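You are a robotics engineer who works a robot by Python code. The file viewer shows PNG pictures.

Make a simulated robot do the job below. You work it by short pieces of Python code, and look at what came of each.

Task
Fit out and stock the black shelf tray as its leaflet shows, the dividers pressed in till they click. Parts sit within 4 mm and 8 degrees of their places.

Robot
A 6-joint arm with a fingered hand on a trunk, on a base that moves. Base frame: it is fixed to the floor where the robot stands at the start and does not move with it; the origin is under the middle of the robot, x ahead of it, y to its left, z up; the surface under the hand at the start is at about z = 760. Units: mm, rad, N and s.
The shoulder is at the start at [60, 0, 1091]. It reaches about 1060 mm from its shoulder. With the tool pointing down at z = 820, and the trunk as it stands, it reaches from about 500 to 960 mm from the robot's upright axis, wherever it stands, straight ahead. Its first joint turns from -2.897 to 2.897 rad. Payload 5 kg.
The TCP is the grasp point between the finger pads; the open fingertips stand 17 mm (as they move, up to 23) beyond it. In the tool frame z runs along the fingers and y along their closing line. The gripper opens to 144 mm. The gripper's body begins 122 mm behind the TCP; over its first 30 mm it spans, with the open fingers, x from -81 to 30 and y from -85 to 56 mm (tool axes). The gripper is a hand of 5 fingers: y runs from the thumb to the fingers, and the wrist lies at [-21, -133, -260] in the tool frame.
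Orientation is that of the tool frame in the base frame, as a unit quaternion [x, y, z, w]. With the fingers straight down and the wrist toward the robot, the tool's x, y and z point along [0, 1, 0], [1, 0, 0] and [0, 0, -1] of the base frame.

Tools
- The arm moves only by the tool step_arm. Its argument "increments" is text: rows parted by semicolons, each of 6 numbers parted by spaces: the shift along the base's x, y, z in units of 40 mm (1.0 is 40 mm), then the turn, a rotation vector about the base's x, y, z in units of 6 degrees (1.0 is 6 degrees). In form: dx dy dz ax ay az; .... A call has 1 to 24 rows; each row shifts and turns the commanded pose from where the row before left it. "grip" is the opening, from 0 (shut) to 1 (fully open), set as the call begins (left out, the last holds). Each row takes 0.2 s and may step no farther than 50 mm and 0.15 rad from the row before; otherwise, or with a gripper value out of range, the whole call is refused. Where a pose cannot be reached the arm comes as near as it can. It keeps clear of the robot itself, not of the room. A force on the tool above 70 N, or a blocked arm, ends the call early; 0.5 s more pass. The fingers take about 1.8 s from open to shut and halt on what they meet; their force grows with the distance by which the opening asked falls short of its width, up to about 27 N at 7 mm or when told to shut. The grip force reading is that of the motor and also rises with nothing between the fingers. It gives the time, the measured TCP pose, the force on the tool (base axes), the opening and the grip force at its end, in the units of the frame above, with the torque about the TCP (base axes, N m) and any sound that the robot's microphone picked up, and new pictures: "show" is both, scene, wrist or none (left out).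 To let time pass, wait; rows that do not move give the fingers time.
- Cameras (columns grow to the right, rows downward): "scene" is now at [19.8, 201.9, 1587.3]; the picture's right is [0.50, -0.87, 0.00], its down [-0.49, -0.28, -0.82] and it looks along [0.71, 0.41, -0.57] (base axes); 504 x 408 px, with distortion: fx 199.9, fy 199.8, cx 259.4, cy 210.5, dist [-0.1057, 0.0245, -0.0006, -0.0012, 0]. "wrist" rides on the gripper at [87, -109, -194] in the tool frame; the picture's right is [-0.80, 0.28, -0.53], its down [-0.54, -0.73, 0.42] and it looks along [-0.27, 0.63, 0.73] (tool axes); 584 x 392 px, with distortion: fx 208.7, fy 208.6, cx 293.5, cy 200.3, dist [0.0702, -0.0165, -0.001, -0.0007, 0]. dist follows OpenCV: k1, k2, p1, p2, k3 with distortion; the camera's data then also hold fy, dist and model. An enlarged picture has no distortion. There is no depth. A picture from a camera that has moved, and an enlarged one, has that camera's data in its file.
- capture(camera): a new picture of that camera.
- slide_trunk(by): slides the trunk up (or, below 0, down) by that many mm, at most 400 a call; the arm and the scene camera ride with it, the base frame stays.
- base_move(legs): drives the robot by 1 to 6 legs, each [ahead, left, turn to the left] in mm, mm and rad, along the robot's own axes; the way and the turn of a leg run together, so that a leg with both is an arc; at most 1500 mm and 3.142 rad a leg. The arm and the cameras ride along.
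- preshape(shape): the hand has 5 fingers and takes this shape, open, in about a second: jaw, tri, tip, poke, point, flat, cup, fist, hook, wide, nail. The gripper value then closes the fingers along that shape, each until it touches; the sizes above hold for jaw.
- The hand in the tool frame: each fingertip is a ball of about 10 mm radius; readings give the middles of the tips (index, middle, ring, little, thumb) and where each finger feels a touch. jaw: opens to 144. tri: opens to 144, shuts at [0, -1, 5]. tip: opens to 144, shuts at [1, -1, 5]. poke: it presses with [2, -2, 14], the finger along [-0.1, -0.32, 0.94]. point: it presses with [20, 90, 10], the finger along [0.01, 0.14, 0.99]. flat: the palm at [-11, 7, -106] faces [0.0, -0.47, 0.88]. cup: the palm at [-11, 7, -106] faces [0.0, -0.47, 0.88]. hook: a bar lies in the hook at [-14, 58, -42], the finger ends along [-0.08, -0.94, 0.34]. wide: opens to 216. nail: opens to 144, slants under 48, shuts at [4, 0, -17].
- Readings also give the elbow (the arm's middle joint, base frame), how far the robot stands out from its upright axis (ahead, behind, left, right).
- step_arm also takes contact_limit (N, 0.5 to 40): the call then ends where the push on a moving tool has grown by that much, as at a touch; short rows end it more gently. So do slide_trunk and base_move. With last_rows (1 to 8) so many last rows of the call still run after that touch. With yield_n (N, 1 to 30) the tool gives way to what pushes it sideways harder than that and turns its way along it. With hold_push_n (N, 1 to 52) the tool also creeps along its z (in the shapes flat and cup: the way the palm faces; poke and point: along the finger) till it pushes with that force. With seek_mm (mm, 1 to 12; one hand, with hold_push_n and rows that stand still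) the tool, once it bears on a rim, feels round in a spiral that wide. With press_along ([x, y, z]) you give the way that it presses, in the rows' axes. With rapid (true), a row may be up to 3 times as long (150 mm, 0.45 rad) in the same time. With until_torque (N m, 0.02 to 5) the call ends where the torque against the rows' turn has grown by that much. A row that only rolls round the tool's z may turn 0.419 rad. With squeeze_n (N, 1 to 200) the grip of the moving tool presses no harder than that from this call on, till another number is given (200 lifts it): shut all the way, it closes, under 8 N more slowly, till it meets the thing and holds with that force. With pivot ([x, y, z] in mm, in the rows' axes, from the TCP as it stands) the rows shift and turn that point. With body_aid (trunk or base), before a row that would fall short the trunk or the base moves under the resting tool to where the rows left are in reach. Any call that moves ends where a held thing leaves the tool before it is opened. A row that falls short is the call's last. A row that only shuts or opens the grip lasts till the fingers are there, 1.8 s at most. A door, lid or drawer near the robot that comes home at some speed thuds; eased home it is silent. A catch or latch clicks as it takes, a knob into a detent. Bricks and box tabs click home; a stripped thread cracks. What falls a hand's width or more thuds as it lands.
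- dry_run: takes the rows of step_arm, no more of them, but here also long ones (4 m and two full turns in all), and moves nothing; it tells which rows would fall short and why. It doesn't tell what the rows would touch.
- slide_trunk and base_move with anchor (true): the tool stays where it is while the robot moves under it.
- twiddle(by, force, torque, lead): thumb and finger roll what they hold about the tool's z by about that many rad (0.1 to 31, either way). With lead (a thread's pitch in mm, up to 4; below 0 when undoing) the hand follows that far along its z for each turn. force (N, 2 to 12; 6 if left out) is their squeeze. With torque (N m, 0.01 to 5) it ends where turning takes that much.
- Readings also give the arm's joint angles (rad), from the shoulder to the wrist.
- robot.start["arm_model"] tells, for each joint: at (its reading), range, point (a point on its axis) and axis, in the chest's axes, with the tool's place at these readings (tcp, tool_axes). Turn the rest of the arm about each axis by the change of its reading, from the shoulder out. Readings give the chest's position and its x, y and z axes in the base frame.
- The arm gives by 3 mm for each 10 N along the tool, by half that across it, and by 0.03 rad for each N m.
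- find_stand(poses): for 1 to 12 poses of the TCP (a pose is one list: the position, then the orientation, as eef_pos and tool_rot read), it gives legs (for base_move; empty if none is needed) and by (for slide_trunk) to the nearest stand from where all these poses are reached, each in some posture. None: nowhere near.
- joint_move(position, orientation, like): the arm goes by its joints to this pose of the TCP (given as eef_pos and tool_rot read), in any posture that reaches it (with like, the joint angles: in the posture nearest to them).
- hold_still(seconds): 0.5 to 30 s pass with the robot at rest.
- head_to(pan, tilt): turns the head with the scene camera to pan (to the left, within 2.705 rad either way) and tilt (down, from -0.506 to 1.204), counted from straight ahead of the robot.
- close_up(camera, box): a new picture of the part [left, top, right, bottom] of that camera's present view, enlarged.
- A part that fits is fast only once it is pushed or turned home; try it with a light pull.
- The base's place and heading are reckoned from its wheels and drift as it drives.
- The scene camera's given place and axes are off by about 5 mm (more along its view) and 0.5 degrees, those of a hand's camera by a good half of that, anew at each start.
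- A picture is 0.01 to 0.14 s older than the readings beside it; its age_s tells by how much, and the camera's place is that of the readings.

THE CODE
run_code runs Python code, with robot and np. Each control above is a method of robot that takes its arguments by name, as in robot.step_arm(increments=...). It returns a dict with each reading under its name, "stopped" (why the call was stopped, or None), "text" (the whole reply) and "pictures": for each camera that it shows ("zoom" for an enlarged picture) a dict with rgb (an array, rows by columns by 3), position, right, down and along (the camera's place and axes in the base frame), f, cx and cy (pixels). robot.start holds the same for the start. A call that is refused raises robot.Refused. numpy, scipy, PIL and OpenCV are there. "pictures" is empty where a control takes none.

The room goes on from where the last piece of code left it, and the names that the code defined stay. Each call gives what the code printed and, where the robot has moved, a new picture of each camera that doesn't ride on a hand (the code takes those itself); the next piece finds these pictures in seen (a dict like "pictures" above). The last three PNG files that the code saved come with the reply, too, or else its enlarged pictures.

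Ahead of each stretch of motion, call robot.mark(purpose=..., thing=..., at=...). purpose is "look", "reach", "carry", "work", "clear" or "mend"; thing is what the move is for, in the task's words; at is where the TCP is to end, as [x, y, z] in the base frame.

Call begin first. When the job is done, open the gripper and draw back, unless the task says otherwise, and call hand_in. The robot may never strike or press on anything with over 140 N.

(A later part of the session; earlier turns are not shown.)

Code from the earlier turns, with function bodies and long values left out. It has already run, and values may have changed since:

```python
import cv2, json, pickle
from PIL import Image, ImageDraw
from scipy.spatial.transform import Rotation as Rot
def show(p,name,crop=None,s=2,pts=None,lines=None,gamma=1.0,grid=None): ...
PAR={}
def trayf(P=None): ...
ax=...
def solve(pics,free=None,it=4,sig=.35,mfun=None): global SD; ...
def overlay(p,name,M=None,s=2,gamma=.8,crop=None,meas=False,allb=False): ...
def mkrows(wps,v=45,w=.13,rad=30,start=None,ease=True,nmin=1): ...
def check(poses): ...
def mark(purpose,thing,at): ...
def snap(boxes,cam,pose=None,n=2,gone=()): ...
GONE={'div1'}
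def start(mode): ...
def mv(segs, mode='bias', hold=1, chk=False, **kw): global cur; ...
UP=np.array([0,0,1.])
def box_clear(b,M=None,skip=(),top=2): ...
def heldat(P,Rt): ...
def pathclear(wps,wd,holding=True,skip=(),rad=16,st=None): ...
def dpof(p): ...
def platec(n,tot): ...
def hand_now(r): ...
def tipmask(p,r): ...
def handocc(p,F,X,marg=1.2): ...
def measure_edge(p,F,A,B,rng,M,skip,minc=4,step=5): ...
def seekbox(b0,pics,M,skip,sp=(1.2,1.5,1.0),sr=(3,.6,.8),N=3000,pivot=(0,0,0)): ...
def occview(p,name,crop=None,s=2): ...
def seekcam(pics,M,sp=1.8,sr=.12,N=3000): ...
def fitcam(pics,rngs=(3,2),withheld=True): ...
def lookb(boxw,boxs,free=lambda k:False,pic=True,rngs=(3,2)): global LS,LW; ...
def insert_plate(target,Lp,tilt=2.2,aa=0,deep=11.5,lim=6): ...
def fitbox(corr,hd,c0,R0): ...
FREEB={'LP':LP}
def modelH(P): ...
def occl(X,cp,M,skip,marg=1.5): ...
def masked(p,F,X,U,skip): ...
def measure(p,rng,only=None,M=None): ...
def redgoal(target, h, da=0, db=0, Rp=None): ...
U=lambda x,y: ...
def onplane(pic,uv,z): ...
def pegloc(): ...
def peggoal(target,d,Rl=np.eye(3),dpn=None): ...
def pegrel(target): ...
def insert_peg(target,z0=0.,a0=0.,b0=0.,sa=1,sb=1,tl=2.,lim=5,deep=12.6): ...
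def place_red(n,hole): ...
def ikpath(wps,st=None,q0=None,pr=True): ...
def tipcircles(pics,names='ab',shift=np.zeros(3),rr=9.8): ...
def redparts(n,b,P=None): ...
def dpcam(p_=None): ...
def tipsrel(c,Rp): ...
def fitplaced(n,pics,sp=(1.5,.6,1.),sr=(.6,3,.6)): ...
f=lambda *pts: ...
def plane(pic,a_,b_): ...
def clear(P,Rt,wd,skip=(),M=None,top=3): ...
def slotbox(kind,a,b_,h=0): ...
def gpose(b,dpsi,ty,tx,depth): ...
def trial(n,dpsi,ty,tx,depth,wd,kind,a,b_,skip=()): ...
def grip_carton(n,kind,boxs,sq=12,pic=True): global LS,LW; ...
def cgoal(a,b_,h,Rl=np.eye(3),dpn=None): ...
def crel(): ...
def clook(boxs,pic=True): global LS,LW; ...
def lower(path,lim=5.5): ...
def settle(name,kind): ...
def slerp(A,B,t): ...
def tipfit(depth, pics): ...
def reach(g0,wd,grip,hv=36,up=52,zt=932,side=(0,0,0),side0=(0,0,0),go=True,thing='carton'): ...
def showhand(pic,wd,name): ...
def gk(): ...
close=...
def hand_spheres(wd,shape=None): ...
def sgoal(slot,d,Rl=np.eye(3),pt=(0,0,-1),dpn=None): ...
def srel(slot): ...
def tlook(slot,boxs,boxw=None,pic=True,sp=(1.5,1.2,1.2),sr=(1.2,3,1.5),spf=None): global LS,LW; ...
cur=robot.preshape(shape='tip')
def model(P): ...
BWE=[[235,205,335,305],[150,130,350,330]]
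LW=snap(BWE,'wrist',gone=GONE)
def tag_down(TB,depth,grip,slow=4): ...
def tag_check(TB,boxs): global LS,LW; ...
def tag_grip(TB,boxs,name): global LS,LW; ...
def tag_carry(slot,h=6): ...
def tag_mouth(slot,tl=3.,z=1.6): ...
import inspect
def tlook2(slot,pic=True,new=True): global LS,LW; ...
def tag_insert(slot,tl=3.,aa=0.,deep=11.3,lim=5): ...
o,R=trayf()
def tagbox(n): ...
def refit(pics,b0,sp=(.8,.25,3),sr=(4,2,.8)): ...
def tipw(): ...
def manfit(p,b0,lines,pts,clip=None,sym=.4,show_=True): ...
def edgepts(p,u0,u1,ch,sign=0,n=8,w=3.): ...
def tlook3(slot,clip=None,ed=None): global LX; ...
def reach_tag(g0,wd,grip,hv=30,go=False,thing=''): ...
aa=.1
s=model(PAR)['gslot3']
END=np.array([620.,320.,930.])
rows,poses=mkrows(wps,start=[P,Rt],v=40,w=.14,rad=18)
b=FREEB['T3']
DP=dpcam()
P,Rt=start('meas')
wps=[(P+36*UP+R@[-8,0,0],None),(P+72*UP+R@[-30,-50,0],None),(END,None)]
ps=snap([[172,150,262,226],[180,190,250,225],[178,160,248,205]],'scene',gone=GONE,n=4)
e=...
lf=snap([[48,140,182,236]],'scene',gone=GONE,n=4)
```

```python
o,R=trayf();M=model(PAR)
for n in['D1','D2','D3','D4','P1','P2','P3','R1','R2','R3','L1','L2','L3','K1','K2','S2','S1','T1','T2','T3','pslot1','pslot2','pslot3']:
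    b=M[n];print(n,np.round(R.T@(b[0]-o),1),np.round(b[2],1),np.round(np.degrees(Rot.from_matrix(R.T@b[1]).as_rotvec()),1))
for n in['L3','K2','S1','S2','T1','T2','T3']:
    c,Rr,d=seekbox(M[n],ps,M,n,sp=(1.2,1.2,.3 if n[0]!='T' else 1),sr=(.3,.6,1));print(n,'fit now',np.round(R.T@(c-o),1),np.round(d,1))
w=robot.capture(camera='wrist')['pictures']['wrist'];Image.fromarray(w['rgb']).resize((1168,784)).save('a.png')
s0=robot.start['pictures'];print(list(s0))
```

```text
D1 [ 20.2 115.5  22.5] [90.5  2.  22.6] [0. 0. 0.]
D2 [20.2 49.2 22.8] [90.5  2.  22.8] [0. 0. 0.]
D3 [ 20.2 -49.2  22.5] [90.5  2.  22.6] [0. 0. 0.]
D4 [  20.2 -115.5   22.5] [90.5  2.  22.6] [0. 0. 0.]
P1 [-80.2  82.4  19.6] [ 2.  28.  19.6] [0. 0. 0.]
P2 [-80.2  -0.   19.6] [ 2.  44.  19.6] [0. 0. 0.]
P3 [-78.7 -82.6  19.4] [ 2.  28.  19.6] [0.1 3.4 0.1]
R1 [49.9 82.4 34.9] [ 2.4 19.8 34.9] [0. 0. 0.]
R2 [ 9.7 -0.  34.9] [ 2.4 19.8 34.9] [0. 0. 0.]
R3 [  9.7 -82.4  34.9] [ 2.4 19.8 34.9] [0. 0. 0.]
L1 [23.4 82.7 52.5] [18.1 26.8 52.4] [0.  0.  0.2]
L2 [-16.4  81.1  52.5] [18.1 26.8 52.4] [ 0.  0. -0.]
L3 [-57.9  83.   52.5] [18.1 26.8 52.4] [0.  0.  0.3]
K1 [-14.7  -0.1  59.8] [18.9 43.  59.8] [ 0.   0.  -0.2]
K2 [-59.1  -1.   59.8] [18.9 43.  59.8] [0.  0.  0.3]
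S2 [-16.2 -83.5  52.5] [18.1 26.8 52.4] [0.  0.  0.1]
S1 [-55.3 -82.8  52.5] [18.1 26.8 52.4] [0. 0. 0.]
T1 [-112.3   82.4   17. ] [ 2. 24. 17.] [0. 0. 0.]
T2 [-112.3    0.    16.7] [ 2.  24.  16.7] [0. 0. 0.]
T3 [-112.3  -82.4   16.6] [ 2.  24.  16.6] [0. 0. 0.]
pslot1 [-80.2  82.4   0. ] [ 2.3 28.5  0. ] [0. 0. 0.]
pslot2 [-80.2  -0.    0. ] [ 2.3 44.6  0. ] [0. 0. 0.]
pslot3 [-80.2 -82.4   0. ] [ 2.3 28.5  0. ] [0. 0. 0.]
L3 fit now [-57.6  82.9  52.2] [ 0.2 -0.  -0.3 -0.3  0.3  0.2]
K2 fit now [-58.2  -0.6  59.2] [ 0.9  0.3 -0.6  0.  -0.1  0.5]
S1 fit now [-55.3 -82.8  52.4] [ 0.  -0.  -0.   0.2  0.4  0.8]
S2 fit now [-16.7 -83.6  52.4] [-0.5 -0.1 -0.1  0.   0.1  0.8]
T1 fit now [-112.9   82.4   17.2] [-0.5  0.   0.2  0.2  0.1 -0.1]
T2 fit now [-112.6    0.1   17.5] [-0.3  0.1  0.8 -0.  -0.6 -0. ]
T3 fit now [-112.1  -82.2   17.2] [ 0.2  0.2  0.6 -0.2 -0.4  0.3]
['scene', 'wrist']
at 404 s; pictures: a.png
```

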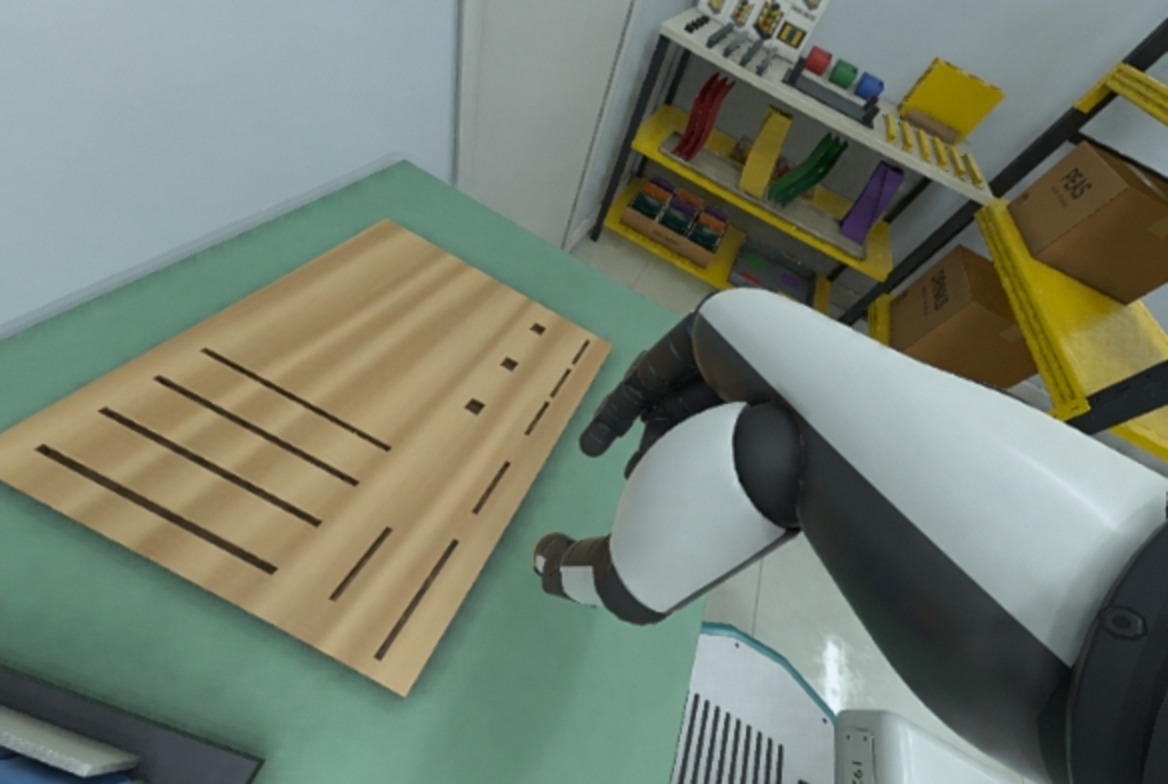

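```python
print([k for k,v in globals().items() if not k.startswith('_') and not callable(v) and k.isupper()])
for k in('NOM','CNOM','GOAL','CA'):
    if k in globals(): print(k,globals()[k])
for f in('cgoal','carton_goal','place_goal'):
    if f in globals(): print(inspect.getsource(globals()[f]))
lt=snap([[138,192,174,224]],'scene',gone=GONE,n=8);show(lt[0],'a',gamma=.7)
```

```text
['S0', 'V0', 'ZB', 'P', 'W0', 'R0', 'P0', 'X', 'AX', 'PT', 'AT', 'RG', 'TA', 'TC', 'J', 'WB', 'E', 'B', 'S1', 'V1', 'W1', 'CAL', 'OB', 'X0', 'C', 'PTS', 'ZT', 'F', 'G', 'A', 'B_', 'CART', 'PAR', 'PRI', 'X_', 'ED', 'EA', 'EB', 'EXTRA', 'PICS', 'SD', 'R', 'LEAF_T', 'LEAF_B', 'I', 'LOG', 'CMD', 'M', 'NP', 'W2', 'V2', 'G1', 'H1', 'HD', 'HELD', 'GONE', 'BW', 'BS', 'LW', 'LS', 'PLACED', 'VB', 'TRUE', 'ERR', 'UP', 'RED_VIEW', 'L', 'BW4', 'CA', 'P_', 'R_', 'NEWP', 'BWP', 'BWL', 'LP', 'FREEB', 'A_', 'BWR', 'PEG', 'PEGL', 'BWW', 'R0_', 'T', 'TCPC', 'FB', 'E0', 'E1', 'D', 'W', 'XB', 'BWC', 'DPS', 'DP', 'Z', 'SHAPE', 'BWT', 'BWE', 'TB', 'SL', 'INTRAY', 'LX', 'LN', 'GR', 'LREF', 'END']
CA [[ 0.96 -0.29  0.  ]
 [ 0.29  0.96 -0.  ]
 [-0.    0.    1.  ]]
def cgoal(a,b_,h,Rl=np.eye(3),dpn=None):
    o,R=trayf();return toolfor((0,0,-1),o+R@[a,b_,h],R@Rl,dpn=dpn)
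at 404 s; pictures: a.png
```

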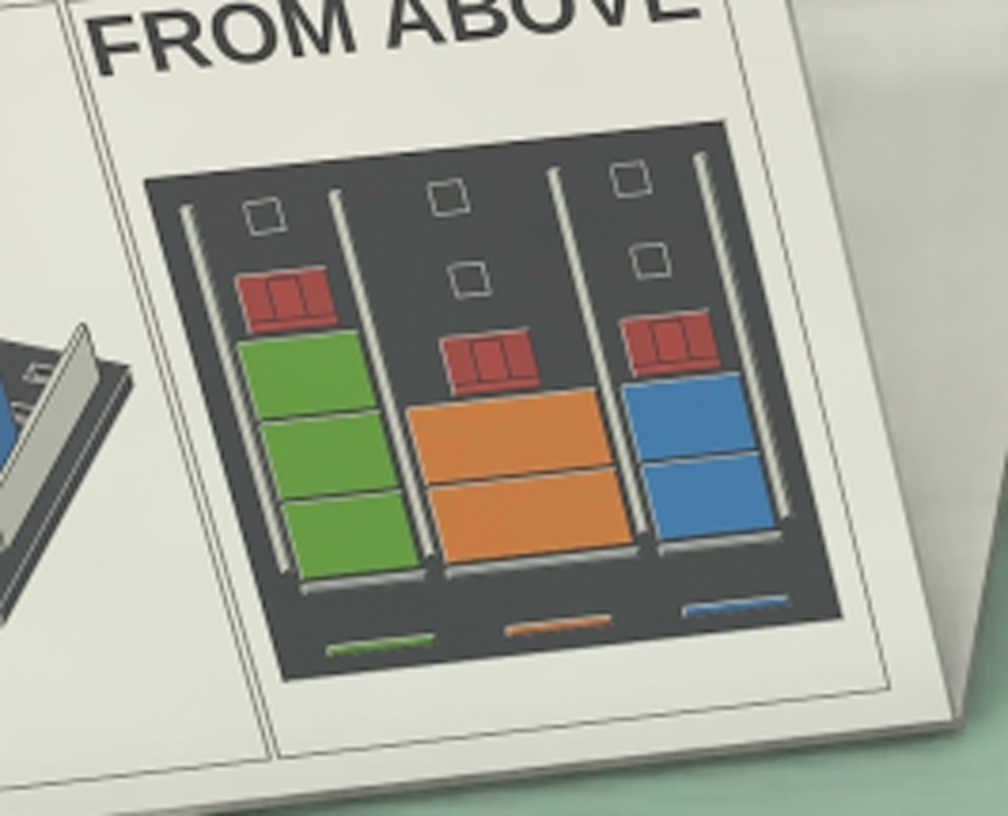

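```python
im=lt[0]['rgb'].astype(np.float32)
src=(np.array([[144,179],[724,119],[844,618],[283,682]],np.float32)+.5)/2-.5
tD,tW=PAR['tD'],PAR['tW'];k=4;pad=10
dst=np.array([[pad*k,pad*k],[(pad+2*tW)*k,pad*k],[(pad+2*tW)*k,(pad+2*tD)*k],[pad*k,(pad+2*tD)*k]],np.float32)
Hh=cv2.getPerspectiveTransform(src,dst);wi=cv2.warpPerspective(im,Hh,(int((2*pad+2*tW)*k),int((2*pad+2*tD)*k)),flags=cv2.INTER_CUBIC)
Image.fromarray(np.clip(255*(wi/255).clip(0,1)**.7,0,255).astype(np.uint8)).save('a.png');print(tD,tW)
import matplotlib;matplotlib.use('Agg');import matplotlib.pyplot as plt
fig,ax=plt.subplots(3,1,figsize=(14,9));aa=tD+pad-np.arange(wi.shape[0])/k
for x,b in zip(ax,(82.4,0,-82.4)):
    c=int((pad+tW-b)*k);pr=wi[:,c-50:c+50].mean(1)
    for j,cl in enumerate('rgb'): x.plot(aa,pr[:,j],cl)
    x.set_xticks(np.arange(-130,131,10));x.grid()
fig.tight_layout();fig.savefig('b.png',dpi=85)
print([ (n,round(float((R.T@(M[n][0]-o))[0]),1)) for n in M if n.startswith('hole')])
```

```text
125.39301040301868 130.56085716631728
Traceback (most recent call last):
  File "code223", line 7, in <module>
    import matplotlib;matplotlib.use('Agg');import matplotlib.pyplot as plt
    ^^^^^^^^^^^^^^^^^
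ModuleNotFoundError: No module named 'matplotlib'
at 404 s; pictures: a.png
```

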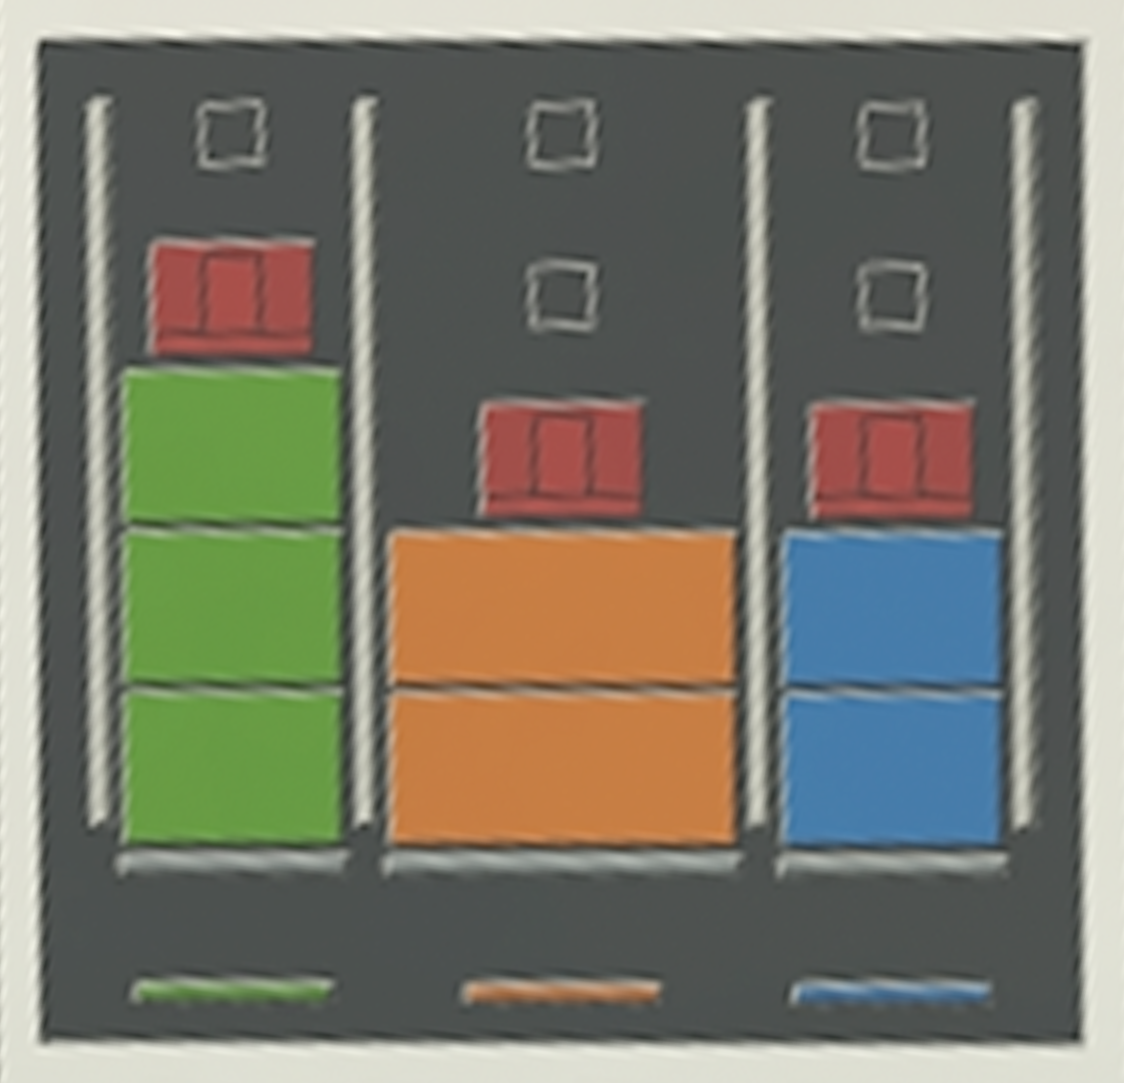

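```python
mark('clear','shelf tray',np.array(cur['eef_pos']))
close(1.0)
ps=snap([[172,150,262,226]],'scene',gone=GONE,n=3);show(ps[0],'a',gamma=.8)
```

```text
t=409.5 stop=None pos=[621.2, 321.1, 931.4] F=[-0.3, 0.7, -0.4] T=[-0.01, 0.01, 0.02] w=132.0 gf=0.1 mean force=[0.02, 0.01, 0.02]
at 410 s; pictures: scene, a.png
```

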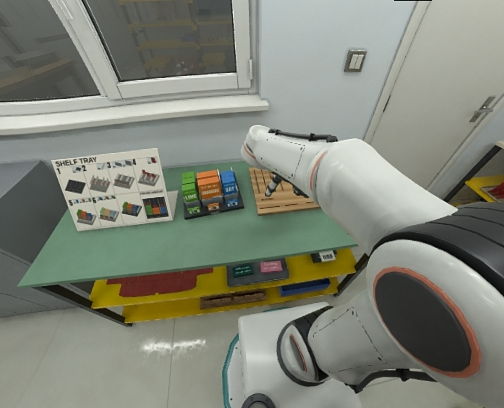

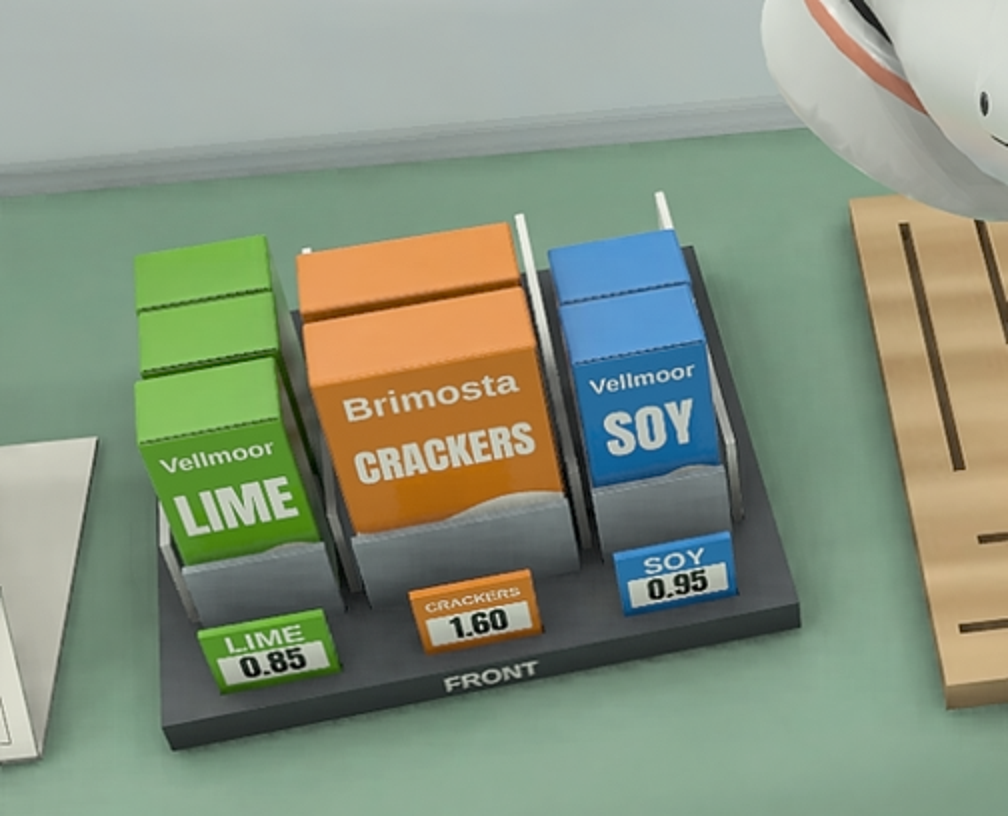

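Request:
hand_in()

```text
Handed in.
```

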